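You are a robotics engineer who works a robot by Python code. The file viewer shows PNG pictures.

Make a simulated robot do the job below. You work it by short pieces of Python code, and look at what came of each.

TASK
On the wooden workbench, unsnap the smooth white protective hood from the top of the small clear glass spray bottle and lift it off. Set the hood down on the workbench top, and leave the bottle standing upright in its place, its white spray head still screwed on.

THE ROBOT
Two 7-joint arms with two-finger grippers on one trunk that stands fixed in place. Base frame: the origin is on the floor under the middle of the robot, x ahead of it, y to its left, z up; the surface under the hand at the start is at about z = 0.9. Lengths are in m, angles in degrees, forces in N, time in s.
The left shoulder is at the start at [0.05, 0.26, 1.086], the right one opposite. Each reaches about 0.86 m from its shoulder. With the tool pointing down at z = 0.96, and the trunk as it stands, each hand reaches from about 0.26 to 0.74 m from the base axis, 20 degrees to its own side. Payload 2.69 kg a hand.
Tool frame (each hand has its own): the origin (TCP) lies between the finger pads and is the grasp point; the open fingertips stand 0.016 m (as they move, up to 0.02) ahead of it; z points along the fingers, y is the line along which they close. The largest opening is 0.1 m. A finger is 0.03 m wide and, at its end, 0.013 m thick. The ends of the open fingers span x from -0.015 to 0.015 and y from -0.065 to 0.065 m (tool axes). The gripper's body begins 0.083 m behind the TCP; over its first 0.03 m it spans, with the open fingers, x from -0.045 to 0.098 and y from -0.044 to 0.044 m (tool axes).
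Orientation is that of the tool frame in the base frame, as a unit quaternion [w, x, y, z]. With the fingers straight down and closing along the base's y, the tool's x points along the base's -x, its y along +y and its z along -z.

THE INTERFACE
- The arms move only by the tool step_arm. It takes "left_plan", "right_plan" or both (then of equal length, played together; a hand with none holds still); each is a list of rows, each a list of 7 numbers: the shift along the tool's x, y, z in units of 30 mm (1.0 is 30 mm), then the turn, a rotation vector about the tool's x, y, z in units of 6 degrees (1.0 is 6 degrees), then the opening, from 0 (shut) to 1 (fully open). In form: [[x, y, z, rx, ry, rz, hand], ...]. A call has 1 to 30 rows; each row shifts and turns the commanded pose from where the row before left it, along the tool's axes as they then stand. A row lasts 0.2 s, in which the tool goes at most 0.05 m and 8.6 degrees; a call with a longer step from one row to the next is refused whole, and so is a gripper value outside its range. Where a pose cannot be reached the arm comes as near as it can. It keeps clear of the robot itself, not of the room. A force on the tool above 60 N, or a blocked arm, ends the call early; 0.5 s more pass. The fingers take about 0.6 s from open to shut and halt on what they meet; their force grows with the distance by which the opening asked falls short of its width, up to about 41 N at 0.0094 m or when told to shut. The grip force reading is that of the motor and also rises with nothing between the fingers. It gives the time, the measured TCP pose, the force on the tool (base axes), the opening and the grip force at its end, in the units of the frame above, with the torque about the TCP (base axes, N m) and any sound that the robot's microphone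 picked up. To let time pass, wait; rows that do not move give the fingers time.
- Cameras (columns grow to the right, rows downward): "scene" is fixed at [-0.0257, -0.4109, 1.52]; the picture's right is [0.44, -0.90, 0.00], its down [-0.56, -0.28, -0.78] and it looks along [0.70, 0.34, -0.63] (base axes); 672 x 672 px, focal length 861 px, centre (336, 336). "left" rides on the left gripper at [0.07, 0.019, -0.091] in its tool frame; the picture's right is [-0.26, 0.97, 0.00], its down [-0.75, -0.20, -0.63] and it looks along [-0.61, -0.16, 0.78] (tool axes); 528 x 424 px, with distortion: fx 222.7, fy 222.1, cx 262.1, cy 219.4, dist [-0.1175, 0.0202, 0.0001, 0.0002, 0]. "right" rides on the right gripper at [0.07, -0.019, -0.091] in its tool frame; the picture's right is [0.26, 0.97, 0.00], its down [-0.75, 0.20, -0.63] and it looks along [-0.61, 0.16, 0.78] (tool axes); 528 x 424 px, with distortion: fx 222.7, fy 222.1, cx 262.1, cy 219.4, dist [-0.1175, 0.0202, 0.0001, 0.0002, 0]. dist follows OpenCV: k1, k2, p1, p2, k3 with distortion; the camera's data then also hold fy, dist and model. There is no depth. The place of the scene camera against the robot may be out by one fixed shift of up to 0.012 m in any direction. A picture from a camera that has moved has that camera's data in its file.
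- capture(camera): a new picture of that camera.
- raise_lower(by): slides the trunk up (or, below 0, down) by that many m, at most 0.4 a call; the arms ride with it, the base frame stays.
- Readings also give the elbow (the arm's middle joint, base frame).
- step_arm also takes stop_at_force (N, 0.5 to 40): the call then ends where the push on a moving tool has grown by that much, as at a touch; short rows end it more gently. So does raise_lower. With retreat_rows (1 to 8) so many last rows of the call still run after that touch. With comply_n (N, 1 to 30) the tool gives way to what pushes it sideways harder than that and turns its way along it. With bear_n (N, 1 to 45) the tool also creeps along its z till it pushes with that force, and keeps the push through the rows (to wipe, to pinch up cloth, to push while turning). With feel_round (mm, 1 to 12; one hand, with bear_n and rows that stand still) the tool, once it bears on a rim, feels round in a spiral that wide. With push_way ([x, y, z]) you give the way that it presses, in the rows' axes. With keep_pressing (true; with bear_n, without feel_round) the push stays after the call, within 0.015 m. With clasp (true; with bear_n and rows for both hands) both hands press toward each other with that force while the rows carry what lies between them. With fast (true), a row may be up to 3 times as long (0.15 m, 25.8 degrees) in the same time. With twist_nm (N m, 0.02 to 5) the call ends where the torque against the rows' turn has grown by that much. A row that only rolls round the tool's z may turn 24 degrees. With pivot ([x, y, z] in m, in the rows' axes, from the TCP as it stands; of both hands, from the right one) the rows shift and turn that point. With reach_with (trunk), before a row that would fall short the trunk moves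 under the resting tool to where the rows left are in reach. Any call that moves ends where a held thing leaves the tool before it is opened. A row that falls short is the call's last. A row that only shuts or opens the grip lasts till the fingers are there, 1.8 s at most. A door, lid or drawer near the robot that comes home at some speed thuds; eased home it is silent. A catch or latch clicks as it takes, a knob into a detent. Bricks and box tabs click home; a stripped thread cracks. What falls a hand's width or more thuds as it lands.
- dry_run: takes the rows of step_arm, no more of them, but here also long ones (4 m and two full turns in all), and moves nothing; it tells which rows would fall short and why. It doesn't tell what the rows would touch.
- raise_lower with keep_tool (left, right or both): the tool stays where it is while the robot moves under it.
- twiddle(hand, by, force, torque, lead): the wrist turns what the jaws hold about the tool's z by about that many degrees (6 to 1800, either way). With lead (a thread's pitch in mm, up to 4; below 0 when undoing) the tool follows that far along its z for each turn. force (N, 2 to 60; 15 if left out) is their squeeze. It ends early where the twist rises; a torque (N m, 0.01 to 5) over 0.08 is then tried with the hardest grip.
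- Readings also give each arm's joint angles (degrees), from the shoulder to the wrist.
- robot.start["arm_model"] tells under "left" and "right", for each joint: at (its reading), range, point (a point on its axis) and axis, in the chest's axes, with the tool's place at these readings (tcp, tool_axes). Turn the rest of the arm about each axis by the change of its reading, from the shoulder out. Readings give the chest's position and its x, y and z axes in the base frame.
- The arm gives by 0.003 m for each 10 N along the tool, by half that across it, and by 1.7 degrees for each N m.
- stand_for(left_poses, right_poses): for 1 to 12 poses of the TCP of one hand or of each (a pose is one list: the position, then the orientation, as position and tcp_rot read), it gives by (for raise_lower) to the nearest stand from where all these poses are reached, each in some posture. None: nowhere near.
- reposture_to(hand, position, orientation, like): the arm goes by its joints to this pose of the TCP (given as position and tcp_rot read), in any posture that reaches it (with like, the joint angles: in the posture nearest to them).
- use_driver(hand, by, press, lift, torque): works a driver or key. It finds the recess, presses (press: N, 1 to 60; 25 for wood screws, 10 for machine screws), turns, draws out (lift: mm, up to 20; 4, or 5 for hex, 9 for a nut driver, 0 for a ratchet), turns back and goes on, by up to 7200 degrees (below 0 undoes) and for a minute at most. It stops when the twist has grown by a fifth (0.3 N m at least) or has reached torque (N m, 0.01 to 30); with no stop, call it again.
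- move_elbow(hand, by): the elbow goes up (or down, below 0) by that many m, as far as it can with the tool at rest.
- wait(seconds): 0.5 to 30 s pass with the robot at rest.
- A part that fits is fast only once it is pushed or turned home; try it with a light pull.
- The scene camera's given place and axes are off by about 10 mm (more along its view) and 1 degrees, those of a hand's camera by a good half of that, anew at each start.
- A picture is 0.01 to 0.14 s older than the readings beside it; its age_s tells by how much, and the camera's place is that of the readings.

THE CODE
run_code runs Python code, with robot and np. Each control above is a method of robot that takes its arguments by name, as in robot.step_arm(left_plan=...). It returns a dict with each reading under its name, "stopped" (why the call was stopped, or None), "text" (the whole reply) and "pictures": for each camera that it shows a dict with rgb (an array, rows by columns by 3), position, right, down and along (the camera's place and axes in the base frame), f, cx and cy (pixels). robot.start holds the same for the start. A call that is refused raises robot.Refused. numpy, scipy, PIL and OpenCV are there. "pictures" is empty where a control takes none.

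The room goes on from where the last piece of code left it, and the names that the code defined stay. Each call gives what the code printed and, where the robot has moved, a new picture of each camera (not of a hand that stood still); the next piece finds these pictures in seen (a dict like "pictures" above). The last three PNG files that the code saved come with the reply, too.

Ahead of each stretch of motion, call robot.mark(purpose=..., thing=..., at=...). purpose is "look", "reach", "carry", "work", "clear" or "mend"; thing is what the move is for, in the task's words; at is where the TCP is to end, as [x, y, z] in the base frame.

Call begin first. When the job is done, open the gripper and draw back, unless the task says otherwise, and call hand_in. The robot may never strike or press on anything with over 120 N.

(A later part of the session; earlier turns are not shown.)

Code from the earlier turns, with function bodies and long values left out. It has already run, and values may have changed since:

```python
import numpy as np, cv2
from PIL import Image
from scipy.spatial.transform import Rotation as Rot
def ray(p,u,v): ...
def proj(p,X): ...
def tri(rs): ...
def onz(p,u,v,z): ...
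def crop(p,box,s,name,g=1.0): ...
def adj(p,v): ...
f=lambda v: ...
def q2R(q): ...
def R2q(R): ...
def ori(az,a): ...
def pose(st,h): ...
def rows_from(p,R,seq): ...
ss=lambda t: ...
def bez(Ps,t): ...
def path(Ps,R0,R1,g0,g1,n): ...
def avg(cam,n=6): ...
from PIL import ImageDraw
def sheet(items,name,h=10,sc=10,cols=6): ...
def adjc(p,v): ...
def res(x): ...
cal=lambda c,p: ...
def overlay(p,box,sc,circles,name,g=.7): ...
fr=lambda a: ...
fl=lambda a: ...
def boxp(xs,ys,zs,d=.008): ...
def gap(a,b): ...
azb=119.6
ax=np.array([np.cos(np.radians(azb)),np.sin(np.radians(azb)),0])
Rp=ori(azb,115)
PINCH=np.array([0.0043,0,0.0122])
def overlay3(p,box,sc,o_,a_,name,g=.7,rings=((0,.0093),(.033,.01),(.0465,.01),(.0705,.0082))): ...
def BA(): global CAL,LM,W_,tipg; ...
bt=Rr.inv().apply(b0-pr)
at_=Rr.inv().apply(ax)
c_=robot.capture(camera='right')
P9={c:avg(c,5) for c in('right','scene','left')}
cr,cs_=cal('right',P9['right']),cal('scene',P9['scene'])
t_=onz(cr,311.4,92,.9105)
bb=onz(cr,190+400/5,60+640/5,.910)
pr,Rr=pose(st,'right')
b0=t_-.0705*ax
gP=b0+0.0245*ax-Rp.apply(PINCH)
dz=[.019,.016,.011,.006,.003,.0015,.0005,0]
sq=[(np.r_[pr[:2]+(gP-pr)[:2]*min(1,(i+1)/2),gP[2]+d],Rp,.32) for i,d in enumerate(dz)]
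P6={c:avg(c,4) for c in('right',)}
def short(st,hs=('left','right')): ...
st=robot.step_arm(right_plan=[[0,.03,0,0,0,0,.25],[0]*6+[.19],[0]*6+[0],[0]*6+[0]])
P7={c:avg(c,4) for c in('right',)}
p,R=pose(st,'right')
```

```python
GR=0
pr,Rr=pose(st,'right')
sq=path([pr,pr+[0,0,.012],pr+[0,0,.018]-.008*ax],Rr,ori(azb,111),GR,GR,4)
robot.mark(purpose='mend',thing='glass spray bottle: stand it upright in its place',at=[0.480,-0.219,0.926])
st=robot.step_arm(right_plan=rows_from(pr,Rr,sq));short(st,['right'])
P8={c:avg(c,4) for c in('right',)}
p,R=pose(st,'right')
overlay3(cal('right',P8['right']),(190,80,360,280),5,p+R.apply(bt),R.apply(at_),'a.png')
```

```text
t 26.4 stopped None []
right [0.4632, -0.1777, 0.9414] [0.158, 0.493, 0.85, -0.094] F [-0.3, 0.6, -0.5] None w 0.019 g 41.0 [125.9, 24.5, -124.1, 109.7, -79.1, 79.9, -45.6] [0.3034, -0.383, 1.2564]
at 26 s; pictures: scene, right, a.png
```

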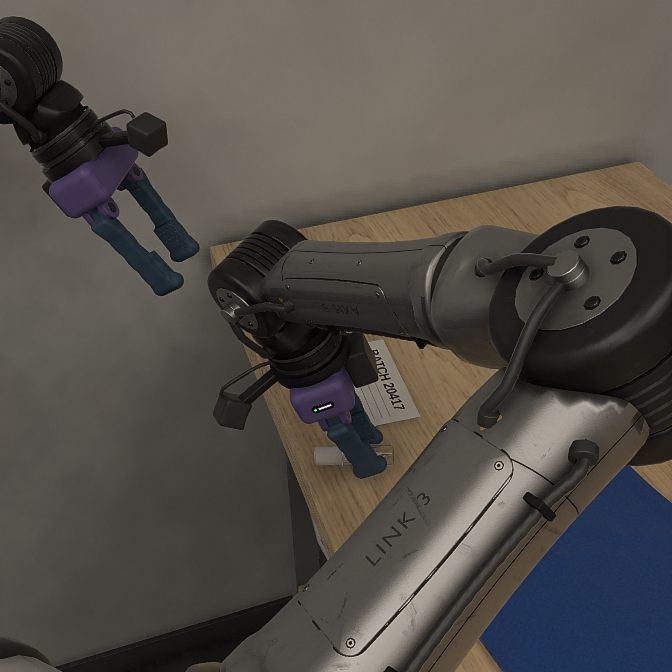

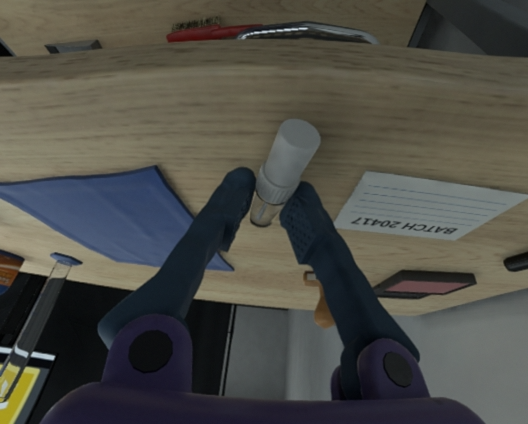

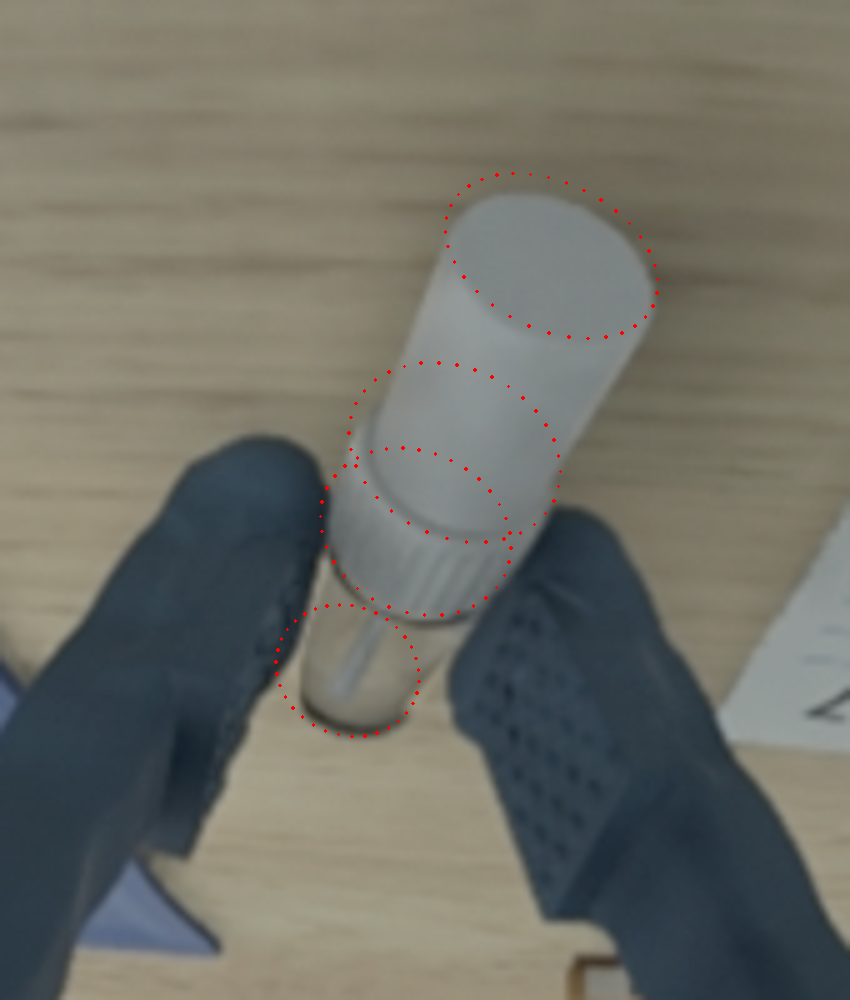

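```python
ZT=.9008; B=np.array([.4771,-.2088,ZT])
bt=np.array([-0.0178,0,0.0203]); at_=np.array([.9075,-.012,-.420]); at_/=np.linalg.norm(at_)
def upright(R,a_):
    v=R.apply(a_); w=np.cross(v,[0,0,1]); return Rot.from_rotvec(w/max(np.linalg.norm(w),1e-9)*np.arccos(np.clip(v[2],-1,1)))*R
RS=upright(ori(108,25),at_); gS=B-RS.apply(bt); preS=gS+[0,0,.009]
RH=ori(-72,58); gH=B+[0,0,.060]-RH.apply([0,0,.012]); preH=gH-.045*RH.apply([0,0,1])
pr,Rr=pose(st,'right'); pl,Rl=pose(st,'left')
n=19
sr=path([pr,(pr+preS)/2+[0,0,.02],preS+[0,0,.015],preS],Rr,RS,0,0,n); sr+= [sr[-1]]*2
sl=[(pl,Rl,.385)]*8+path([pl,preH-.06*RH.apply([0,0,1]),preH],Rl,RH,.385,.385,13)
print([round(float(gap(a,b)),3) for a,b in zip(sr,sl)]); print([round(float((q[0]+q[1].apply(bt))[2]-ZT),3) for q in sr],gS)
LP,RP=rows_from(pl,Rl,sl),rows_from(pr,Rr,sr)
d=robot.dry_run(left_plan=LP,right_plan=RP);print(d['text'])
assert d['text'].startswith('every')
robot.mark(purpose='mend',thing='glass spray bottle: stand it upright in its place',at=[float(v) for v in gS])
st=robot.step_arm(left_plan=LP,right_plan=RP);short(st)
P10={c:avg(c,5) for c in('right','left','scene')}
p,R=pose(st,'right');o_,a_=p+R.apply(bt),R.apply(at_);print(o_,a_)
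overlay3(cal('right',P10['right']),(190,80,360,280),5,o_,a_,'a.png')
overlay3(cal('scene',P10['scene']),(350,390,460,500),9,o_,a_,'b.png')
overlay3(cal('left',P10['left']),(190,110,330,250),6,o_,a_,'c.png')
```

```text
[0.032, 0.031, 0.034, 0.05, 0.067, 0.081, 0.095, 0.109, 0.12, 0.123, 0.12, 0.114, 0.105, 0.096, 0.087, 0.081, 0.073, 0.061, 0.053, 0.047, 0.045]
[0.028, 0.028, 0.029, 0.029, 0.029, 0.028, 0.027, 0.026, 0.024, 0.022, 0.02, 0.018, 0.016, 0.014, 0.012, 0.011, 0.01, 0.009, 0.009, 0.009, 0.009] [ 0.48076448 -0.21911915  0.92547826]
every row is in reach
t 30.9 stopped None []
left [0.468, -0.1801, 1.0084] [0.159, 0.778, -0.565, 0.225] F [-0.1, 0.4, -0.5] None w 0.0385 g 0.1 [102.8, -0.5, -88.3, 81.2, -84.1, 62.1, 11.7] [0.3706, 0.239, 1.1588]
right [0.4818, -0.219, 0.9347] [-0.439, 0.496, 0.68, 0.314] F [0.3, 0.6, 0.1] None w 0.019 g 40.7 [92.3, 55.6, -104.9, 83.2, -19.9, 76.7, -97.5] [0.2514, -0.5208, 1.089]
[ 0.47817854 -0.20858775  0.91005451] [-0.00242175 -0.00401603  0.999989  ]
at 31 s; pictures: scene, right, left, a.png, b.png, c.png
```

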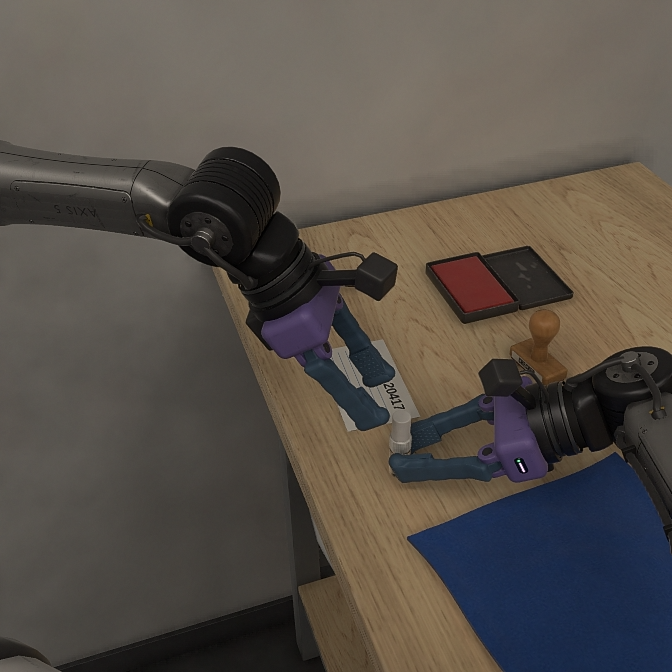

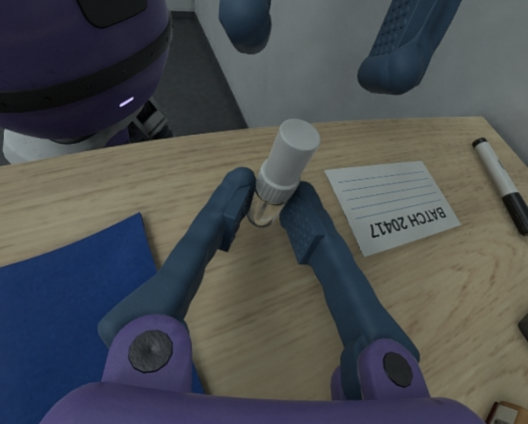

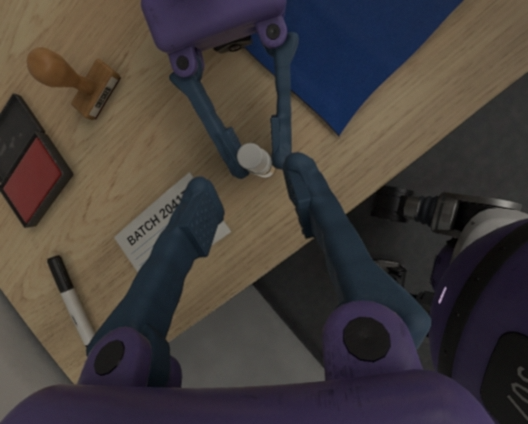

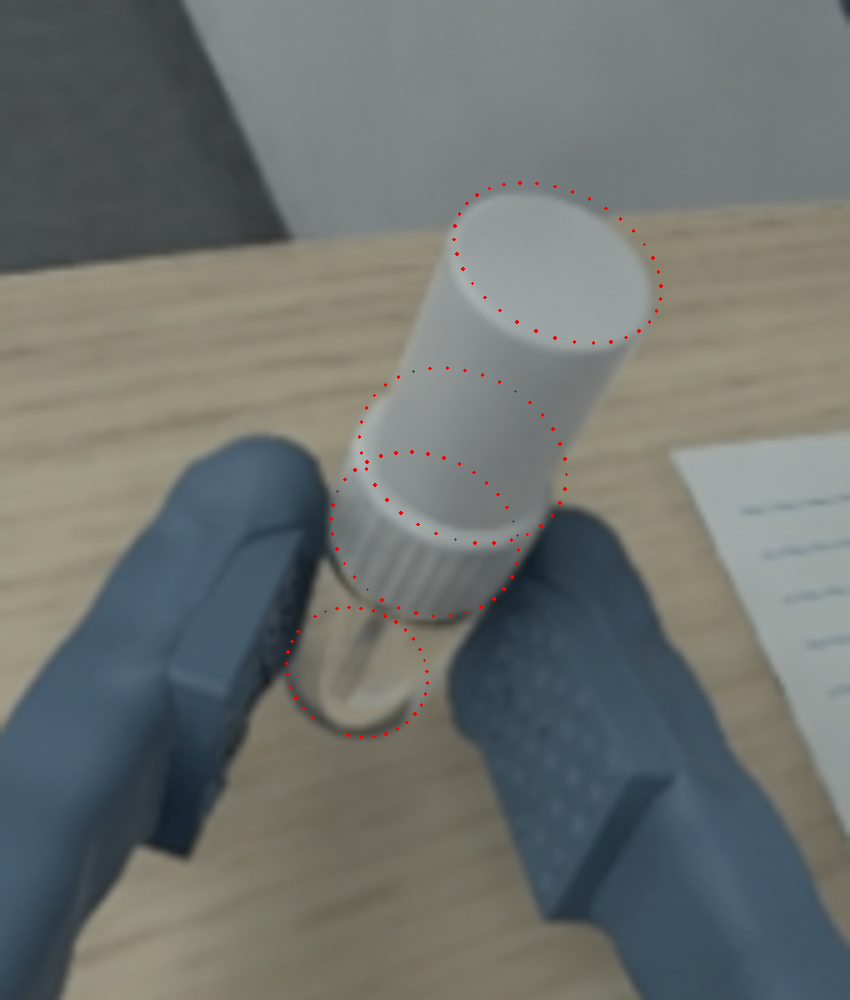

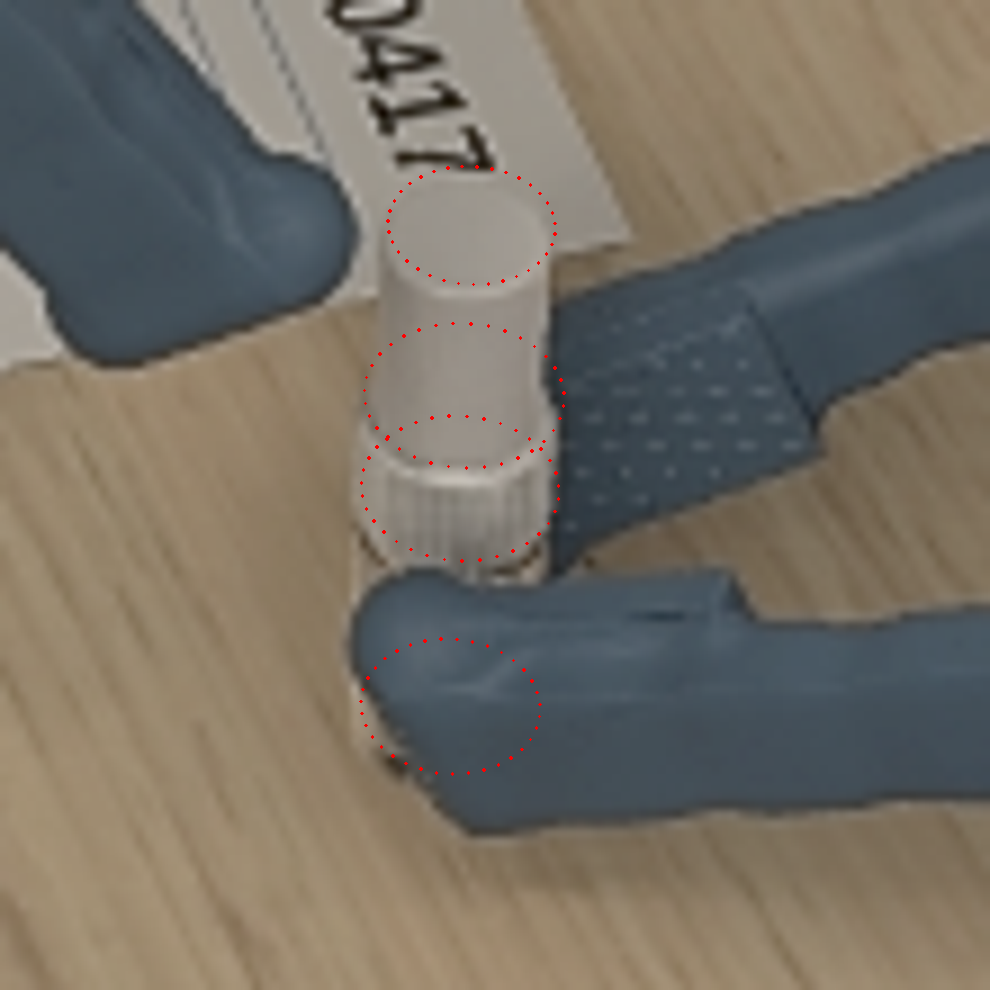

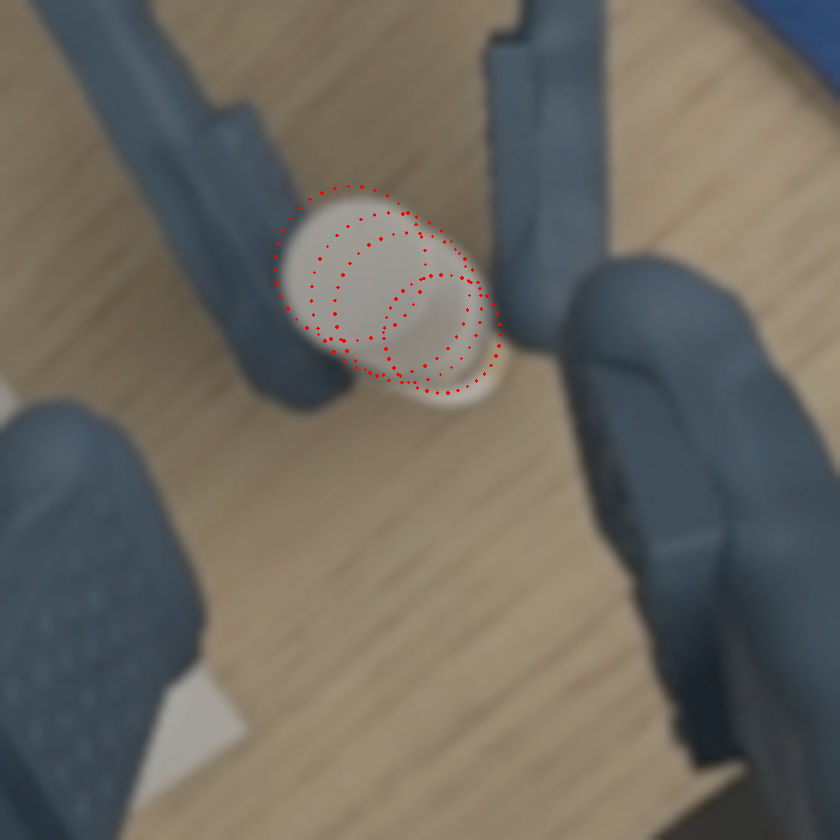

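```python
def shifts(R,ds,g): return [[*map(float,R.inv().apply(d)/.03),0,0,0,g] for d in ds]
pr,Rr=pose(st,'right')
st=robot.step_arm(right_plan=shifts(Rr,[[0,0,-d] for d in(.003,.0025,.0015,.001,.0007,.0007,.0007,.0007,.0007)],0),stop_at_force=2.5);short(st)
P11={c:avg(c,5) for c in('right','left','scene')}
p,R=pose(st,'right');o_,a_=p+R.apply(bt),R.apply(at_);print(o_,a_)
overlay3(cal('right',P11['right']),(190,80,360,280),5,o_,a_,'a.png')
crop(P11['scene'],(360,400,440,500),10,'b.png')
crop(P11['left'],(220,130,290,200),12,'c.png')
```

```text
t 32.3 stopped stopped in row 5 (right hand): the force on the tool changed by as much as was asked; the commanded pose now lies on the row's line, as far along as the tool got ["stopped in row 5 (right hand): the force on the tool changed by as much as was asked; the commanded pose now lies on the row's line, as far along as the tool got"]
left [0.468, -0.18, 1.0084] [0.159, 0.778, -0.565, 0.225] F [-0.2, 0.2, 0.2] None w 0.0385 g 0.1 [102.8, -0.5, -88.3, 81.2, -84.1, 62.1, 11.7] [0.3706, 0.239, 1.1588]
right [0.4815, -0.22, 0.9282] [-0.439, 0.497, 0.68, 0.313] F [0.6, 0.5, 0.5] None w 0.019 g 40.8 [91.6, 55.5, -104.8, 83.1, -20.1, 76.4, -98.0] [0.2534, -0.5186, 1.0861]
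[ 0.4778436  -0.20964118  0.90353716] [-0.00080302 -0.00177708  0.9999981 ]
at 32 s; pictures: scene, right, a.png, b.png, c.png
```

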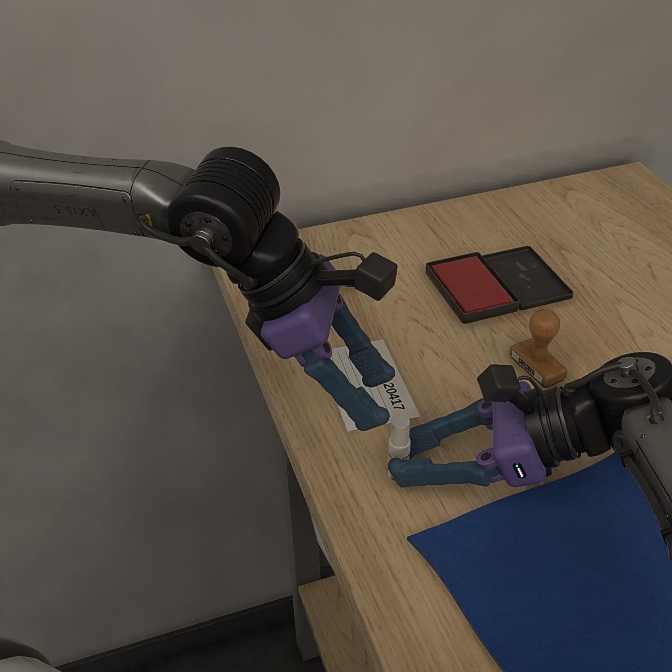

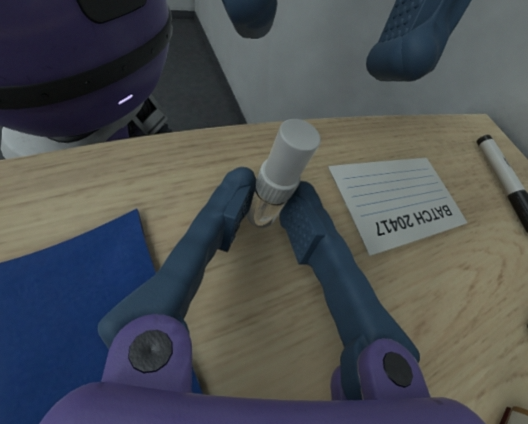

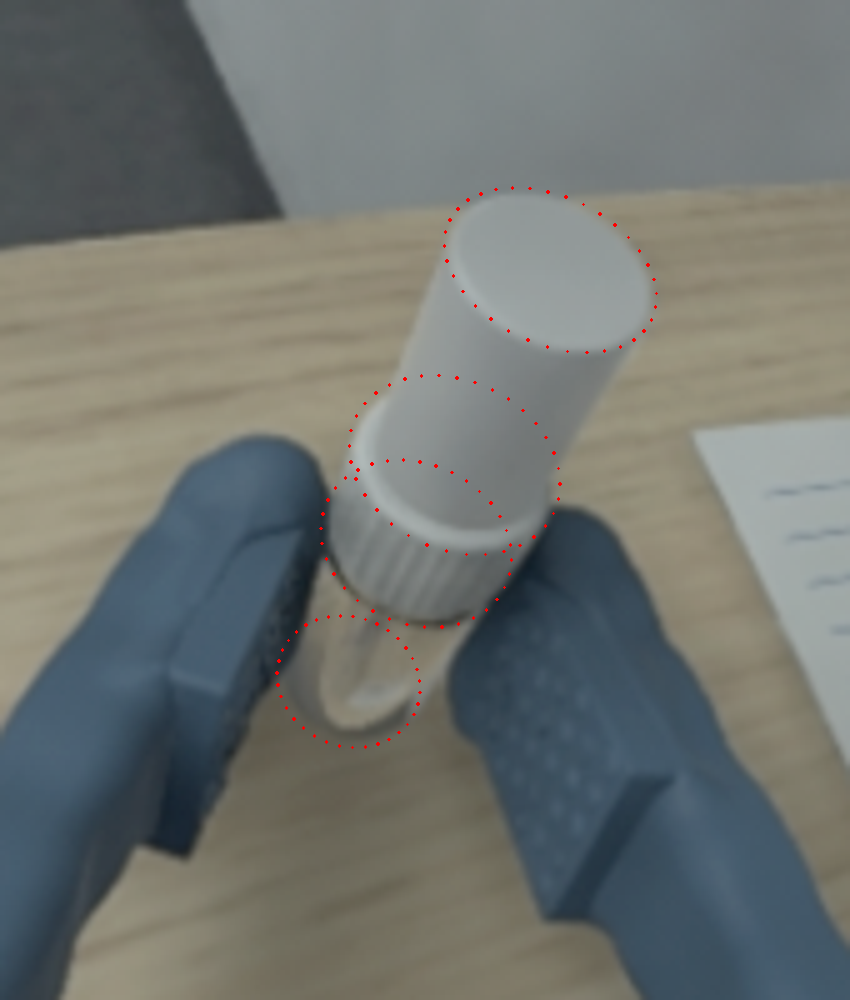

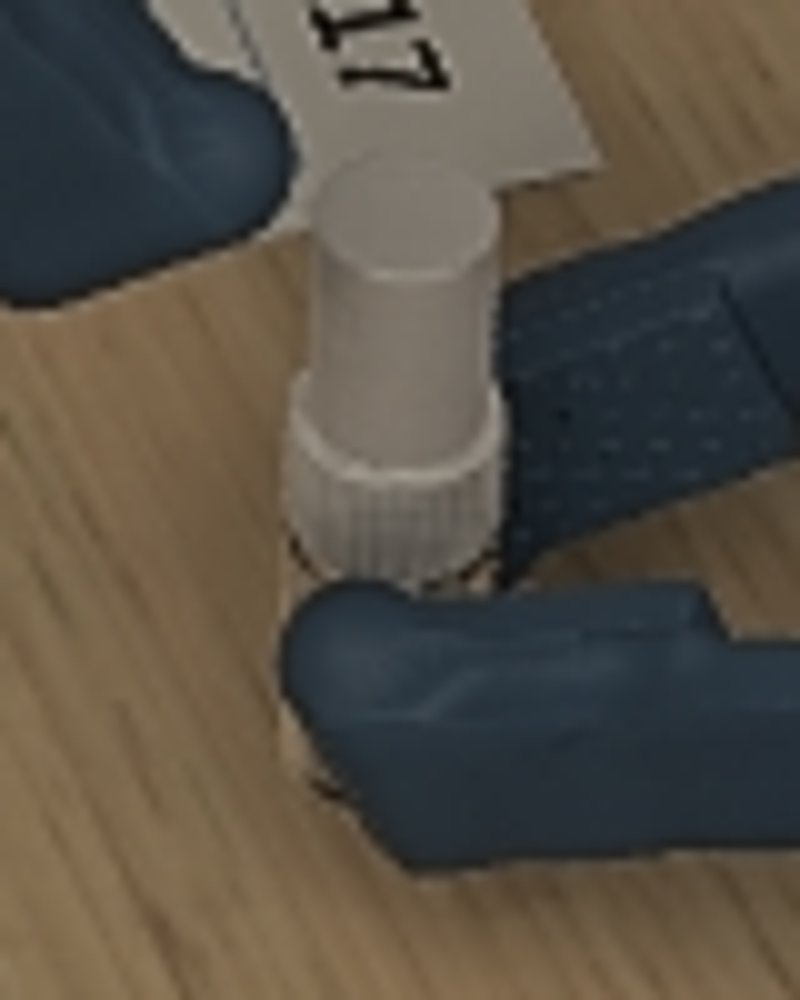

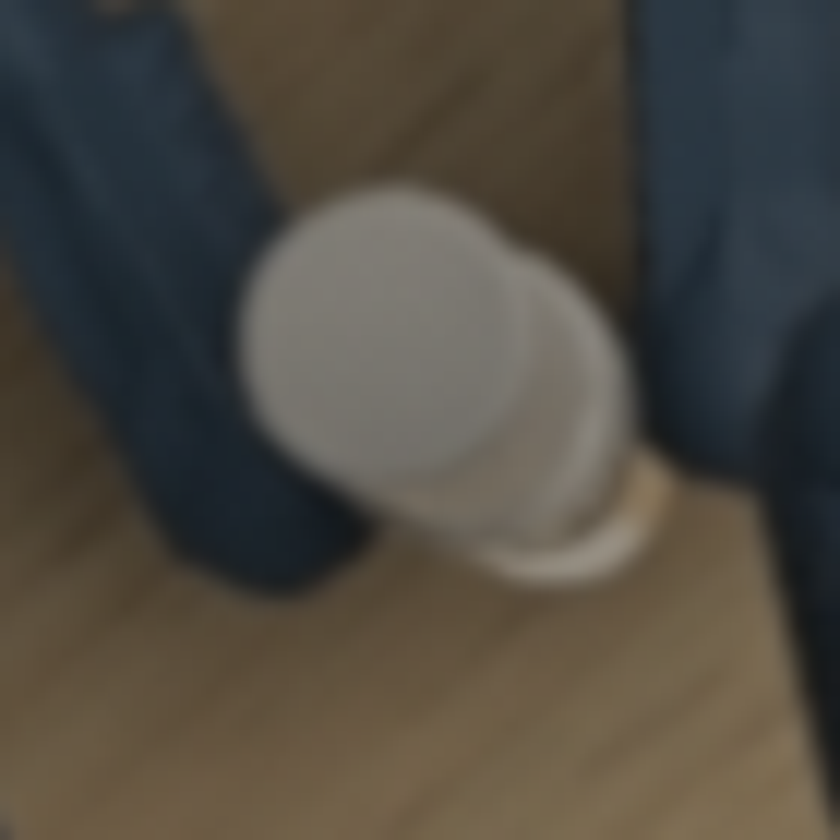

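```python
cl,cr,cs_=[cal(c,P11[c]) for c in('left','right','scene')]
T,e=tri([ray(cl,220+385/12,130+334/12),ray(cr,190+551/5,80+271/5),ray(cs_,400.6,421.5)]);print(T,e)
Tl=onz(cl,220+385/12,130+334/12,T[2]);print(Tl)
pl,Rl=pose(st,'left')
gH=(T+Tl)/2-[0,0,.0115]-RH.apply([0,0,.0115])
sl=path([pl,gH-.02*RH.apply([0,0,1]),gH],Rl,RH,.385,.30,8)
print(gH,gap(sl[-1],pose(st,'right')))
robot.mark(purpose='reach',thing='smooth white protective hood',at=[float(v) for v in gH])
st=robot.step_arm(left_plan=rows_from(pl,Rl,sl));short(st)
P12={c:avg(c,5) for c in('right','left','scene')}
def marks(p,box,sc,Xs,name,g=.7):
    im=Image.fromarray((255*(p['rgb']/255.)**g).astype(np.uint8)).crop(box);im=im.resize((im.width*sc,im.height*sc),Image.BICUBIC);d=ImageDraw.Draw(im)
    for u,v in (proj(p,np.array(Xs))-box[:2])*sc: d.ellipse((u-2.5,v-2.5,u+2.5,v+2.5),fill='red')
    im.save(name)
p,R=pose(st,'left');w=st['left_grip_width'];print(R.inv().apply(T-[0,0,.0115]-p))
Xs=[p+R.apply([sx*.009,sy*(w/2+.008),.0121]) for sx in(1,-1) for sy in(1,-1)]+[T]
marks(cal('left',P12['left']),(170,130,350,280),5,Xs,'a.png');marks(cal('right',P12['right']),(190,60,420,260),4,Xs,'b.png');marks(cal('scene',P12['scene']),(340,380,460,500),8,Xs,'c.png')
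```

```text
[ 0.4775 -0.2076  0.972 ] [0.0004, 0.0003, 0.0002]
[ 0.4771 -0.2076  0.972 ]
[ 0.47541683 -0.20180419  0.97025255] 0.006177871675131298
t 34.2 stopped None []
left [0.4757, -0.2017, 0.9712] [0.163, 0.778, -0.565, 0.222] F [0.5, 0.4, 0.2] None w 0.0317 g 0.1 [99.2, -4.3, -90.7, 76.8, -86.2, 59.1, 10.6] [0.3707, 0.2176, 1.1387]
right [0.4805, -0.22, 0.9271] [-0.439, 0.497, 0.68, 0.313] F [0.3, -0.3, -0.4] None w 0.019 g 40.9 [91.6, 55.6, -104.8, 83.3, -20.1, 76.4, -98.0] [0.2525, -0.5219, 1.0873]
[-0.00043285  0.0000794   0.01234287]
at 34 s; pictures: scene, left, a.png, b.png, c.png
```

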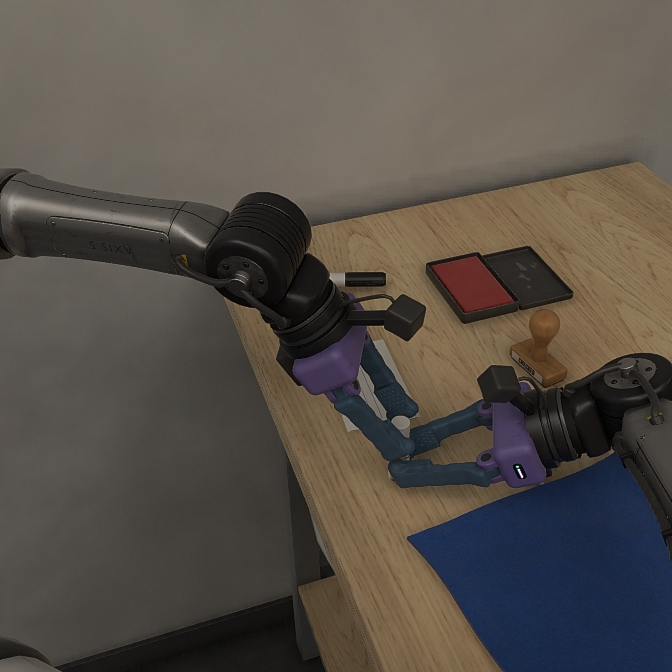

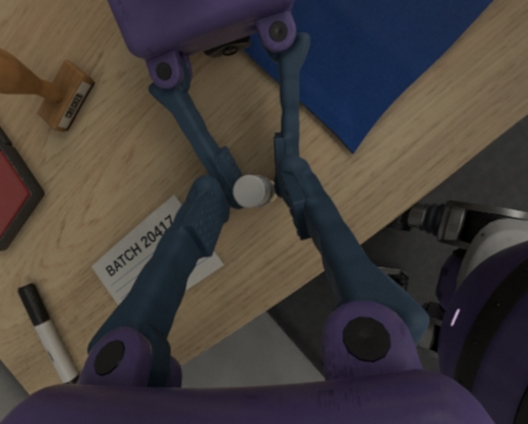

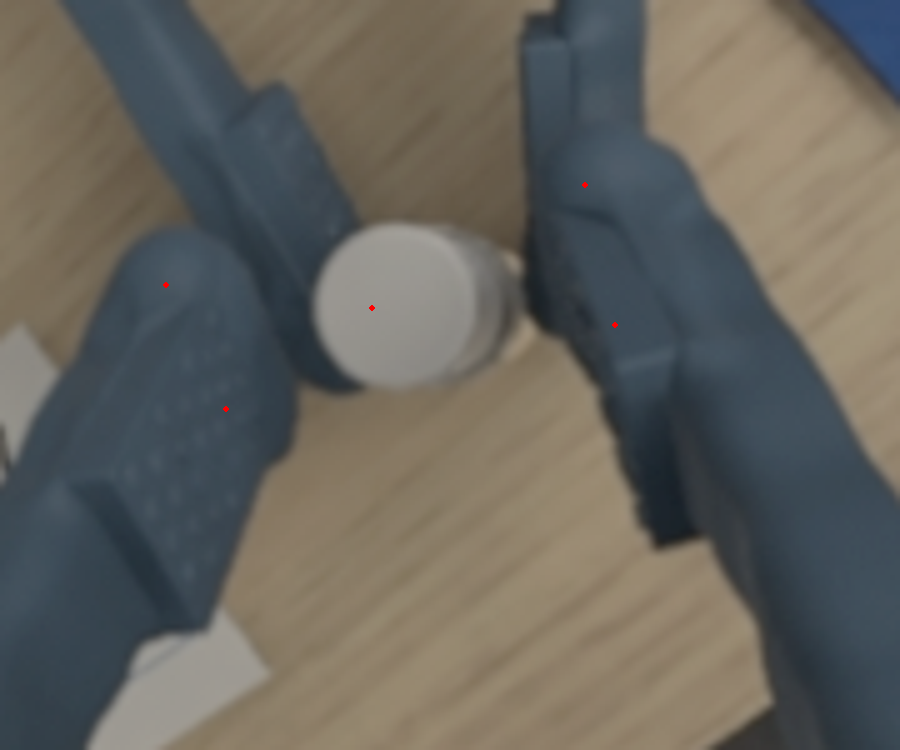

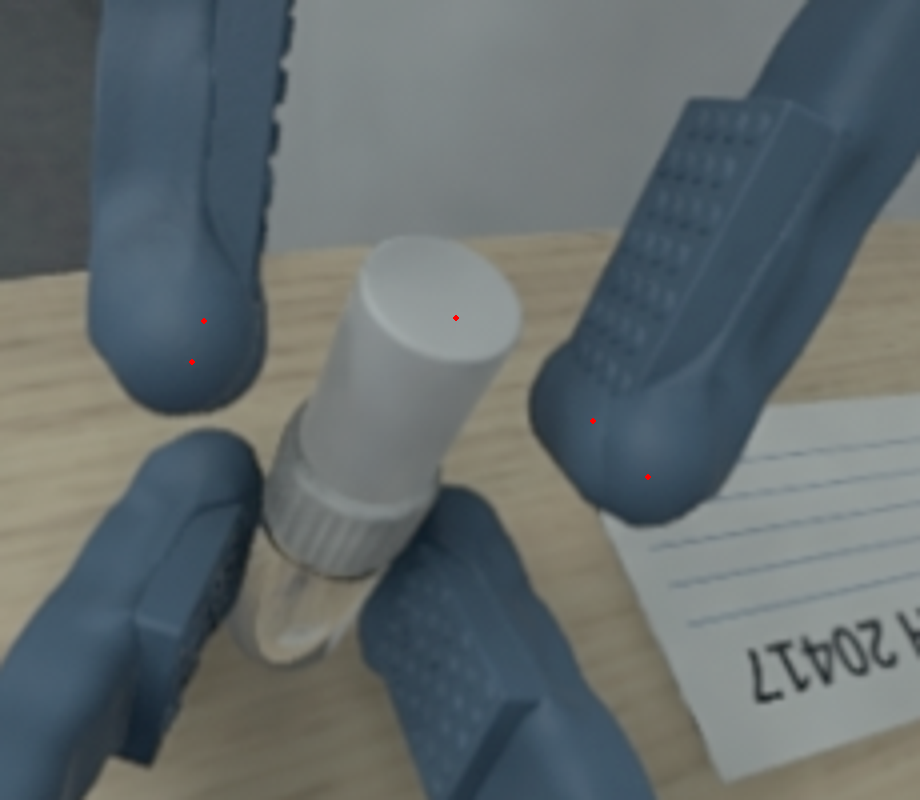

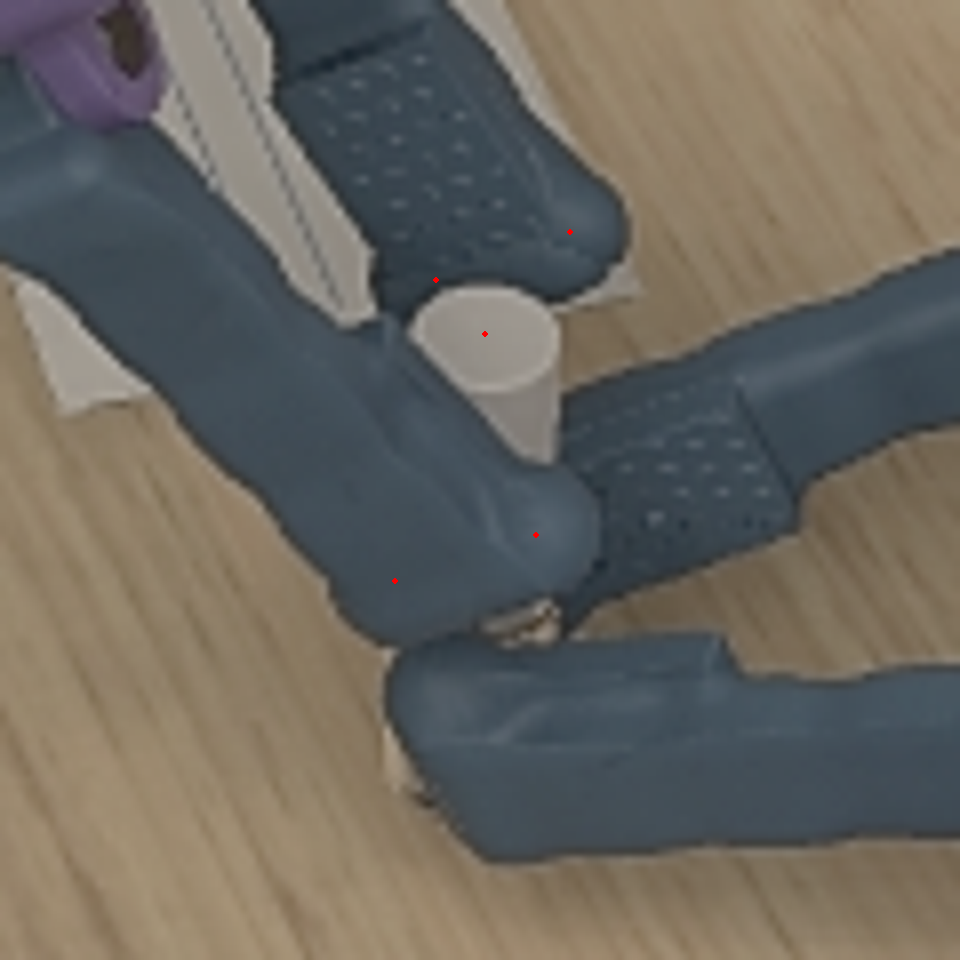

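```python
st=robot.step_arm(left_plan=[[0]*6+[g] for g in(.23,.17,0,0)]);short(st);st13=st
P13={c:avg(c,4) for c in('right','left')}
crop(P13['left'],(170,130,350,280),5,'a.png',.7);crop(P13['right'],(190,60,420,260),4,'b.png',.7)
```

```text
t 35.8 stopped None []
left [0.4743, -0.201, 0.9714] [0.163, 0.778, -0.565, 0.222] F [-1.0, 0.7, -0.2] [-0.93, -0.15, -0.17] w 0.0169 g 40.8 [99.2, -4.3, -90.7, 76.9, -86.2, 59.1, 10.7] [0.3707, 0.2176, 1.1387]
right [0.4806, -0.2199, 0.9271] [-0.439, 0.498, 0.678, 0.315] F [1.5, 0.6, 0.6] [0.79, 0.36, 0.15] w 0.019 g 40.7 [91.6, 55.6, -104.9, 83.3, -20.1, 76.4, -97.9] [0.2517, -0.5191, 1.0867]
at 36 s; pictures: scene, left, a.png, b.png
```

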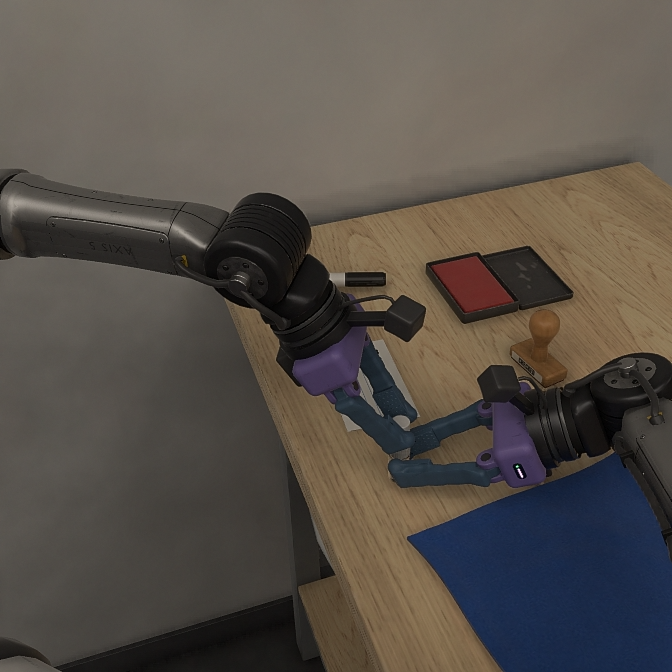

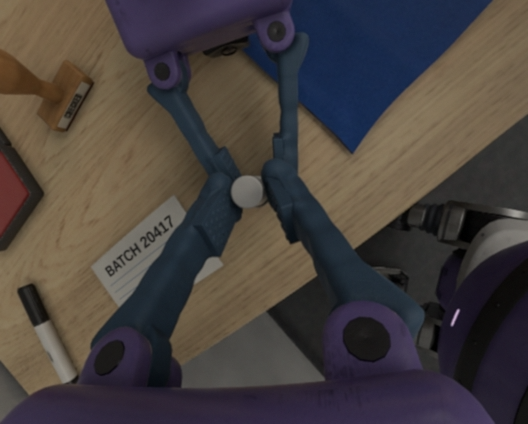

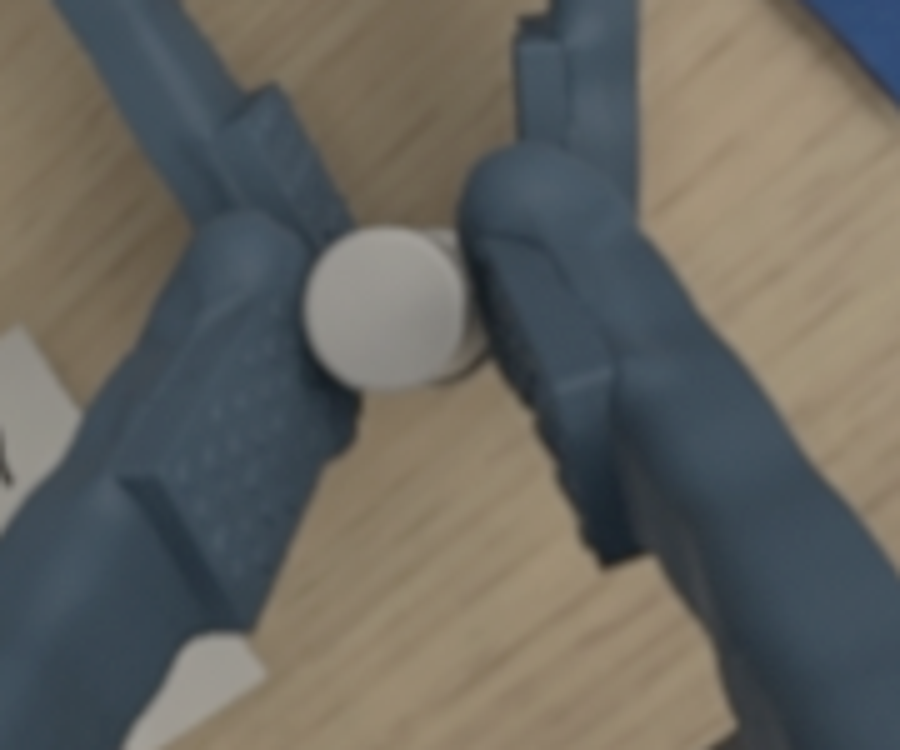

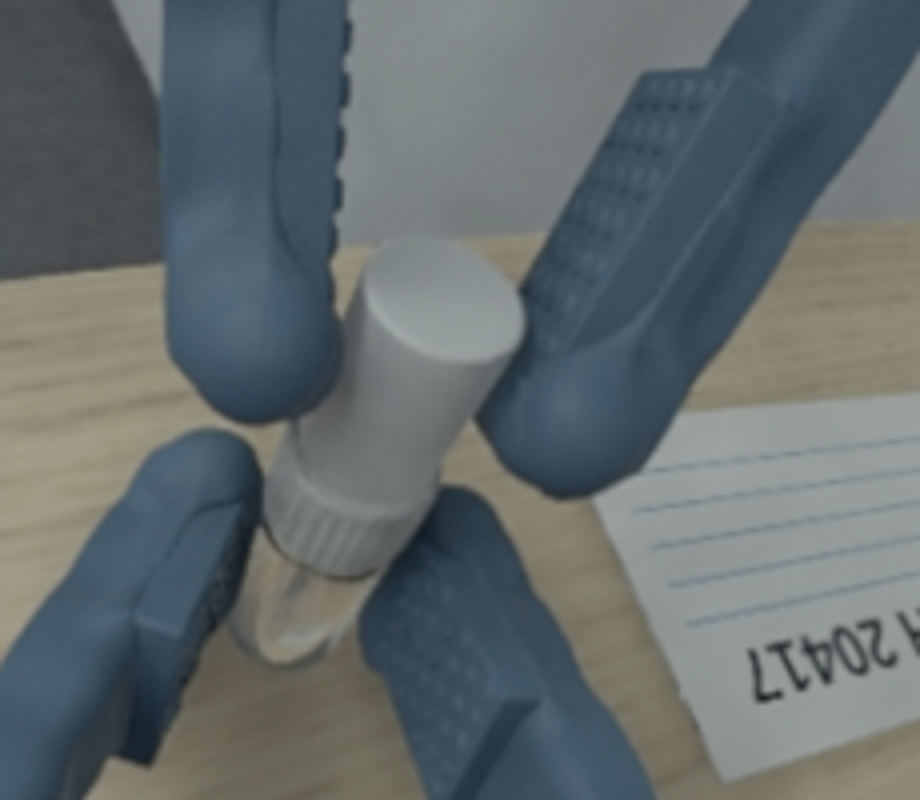

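```python
pl,Rl=pose(st,'left')
ds=[.001,.0015,.002,.002,.002,.002,.0025,.003,.004,.005,.005,.004]
robot.mark(purpose='work',thing='smooth white protective hood: unsnap and lift off',at=[float(v) for v in pl+[0,0,sum(ds)]])
st=robot.step_arm(left_plan=shifts(Rl,[[0,0,d] for d in ds],0),stop_at_force=28);short(st)
P14={c:avg(c,4) for c in('right','left','scene')}
crop(P14['left'],(170,130,350,280),5,'a.png',.7);crop(P14['right'],(190,0,440,260),4,'b.png',.7);crop(P14['scene'],(340,370,460,500),8,'c.png',.7)
```

```text
t 38.6 stopped None ['heard: pop']
left [0.4743, -0.2011, 1.0048] [0.164, 0.778, -0.565, 0.221] F [0.4, -0.2, 0.0] None w 0.0169 g 41.4 [101.8, -4.6, -88.1, 75.4, -83.7, 62.2, 9.6] [0.3699, 0.2145, 1.1524]
right [0.4805, -0.22, 0.9271] [-0.439, 0.498, 0.679, 0.314] F [0.9, 0.1, 0.1] None w 0.019 g 40.4 [91.6, 55.6, -104.8, 83.3, -20.1, 76.4, -98.0] [0.2509, -0.5226, 1.0862]
at 39 s; pictures: scene, left, a.png, b.png, c.png
```

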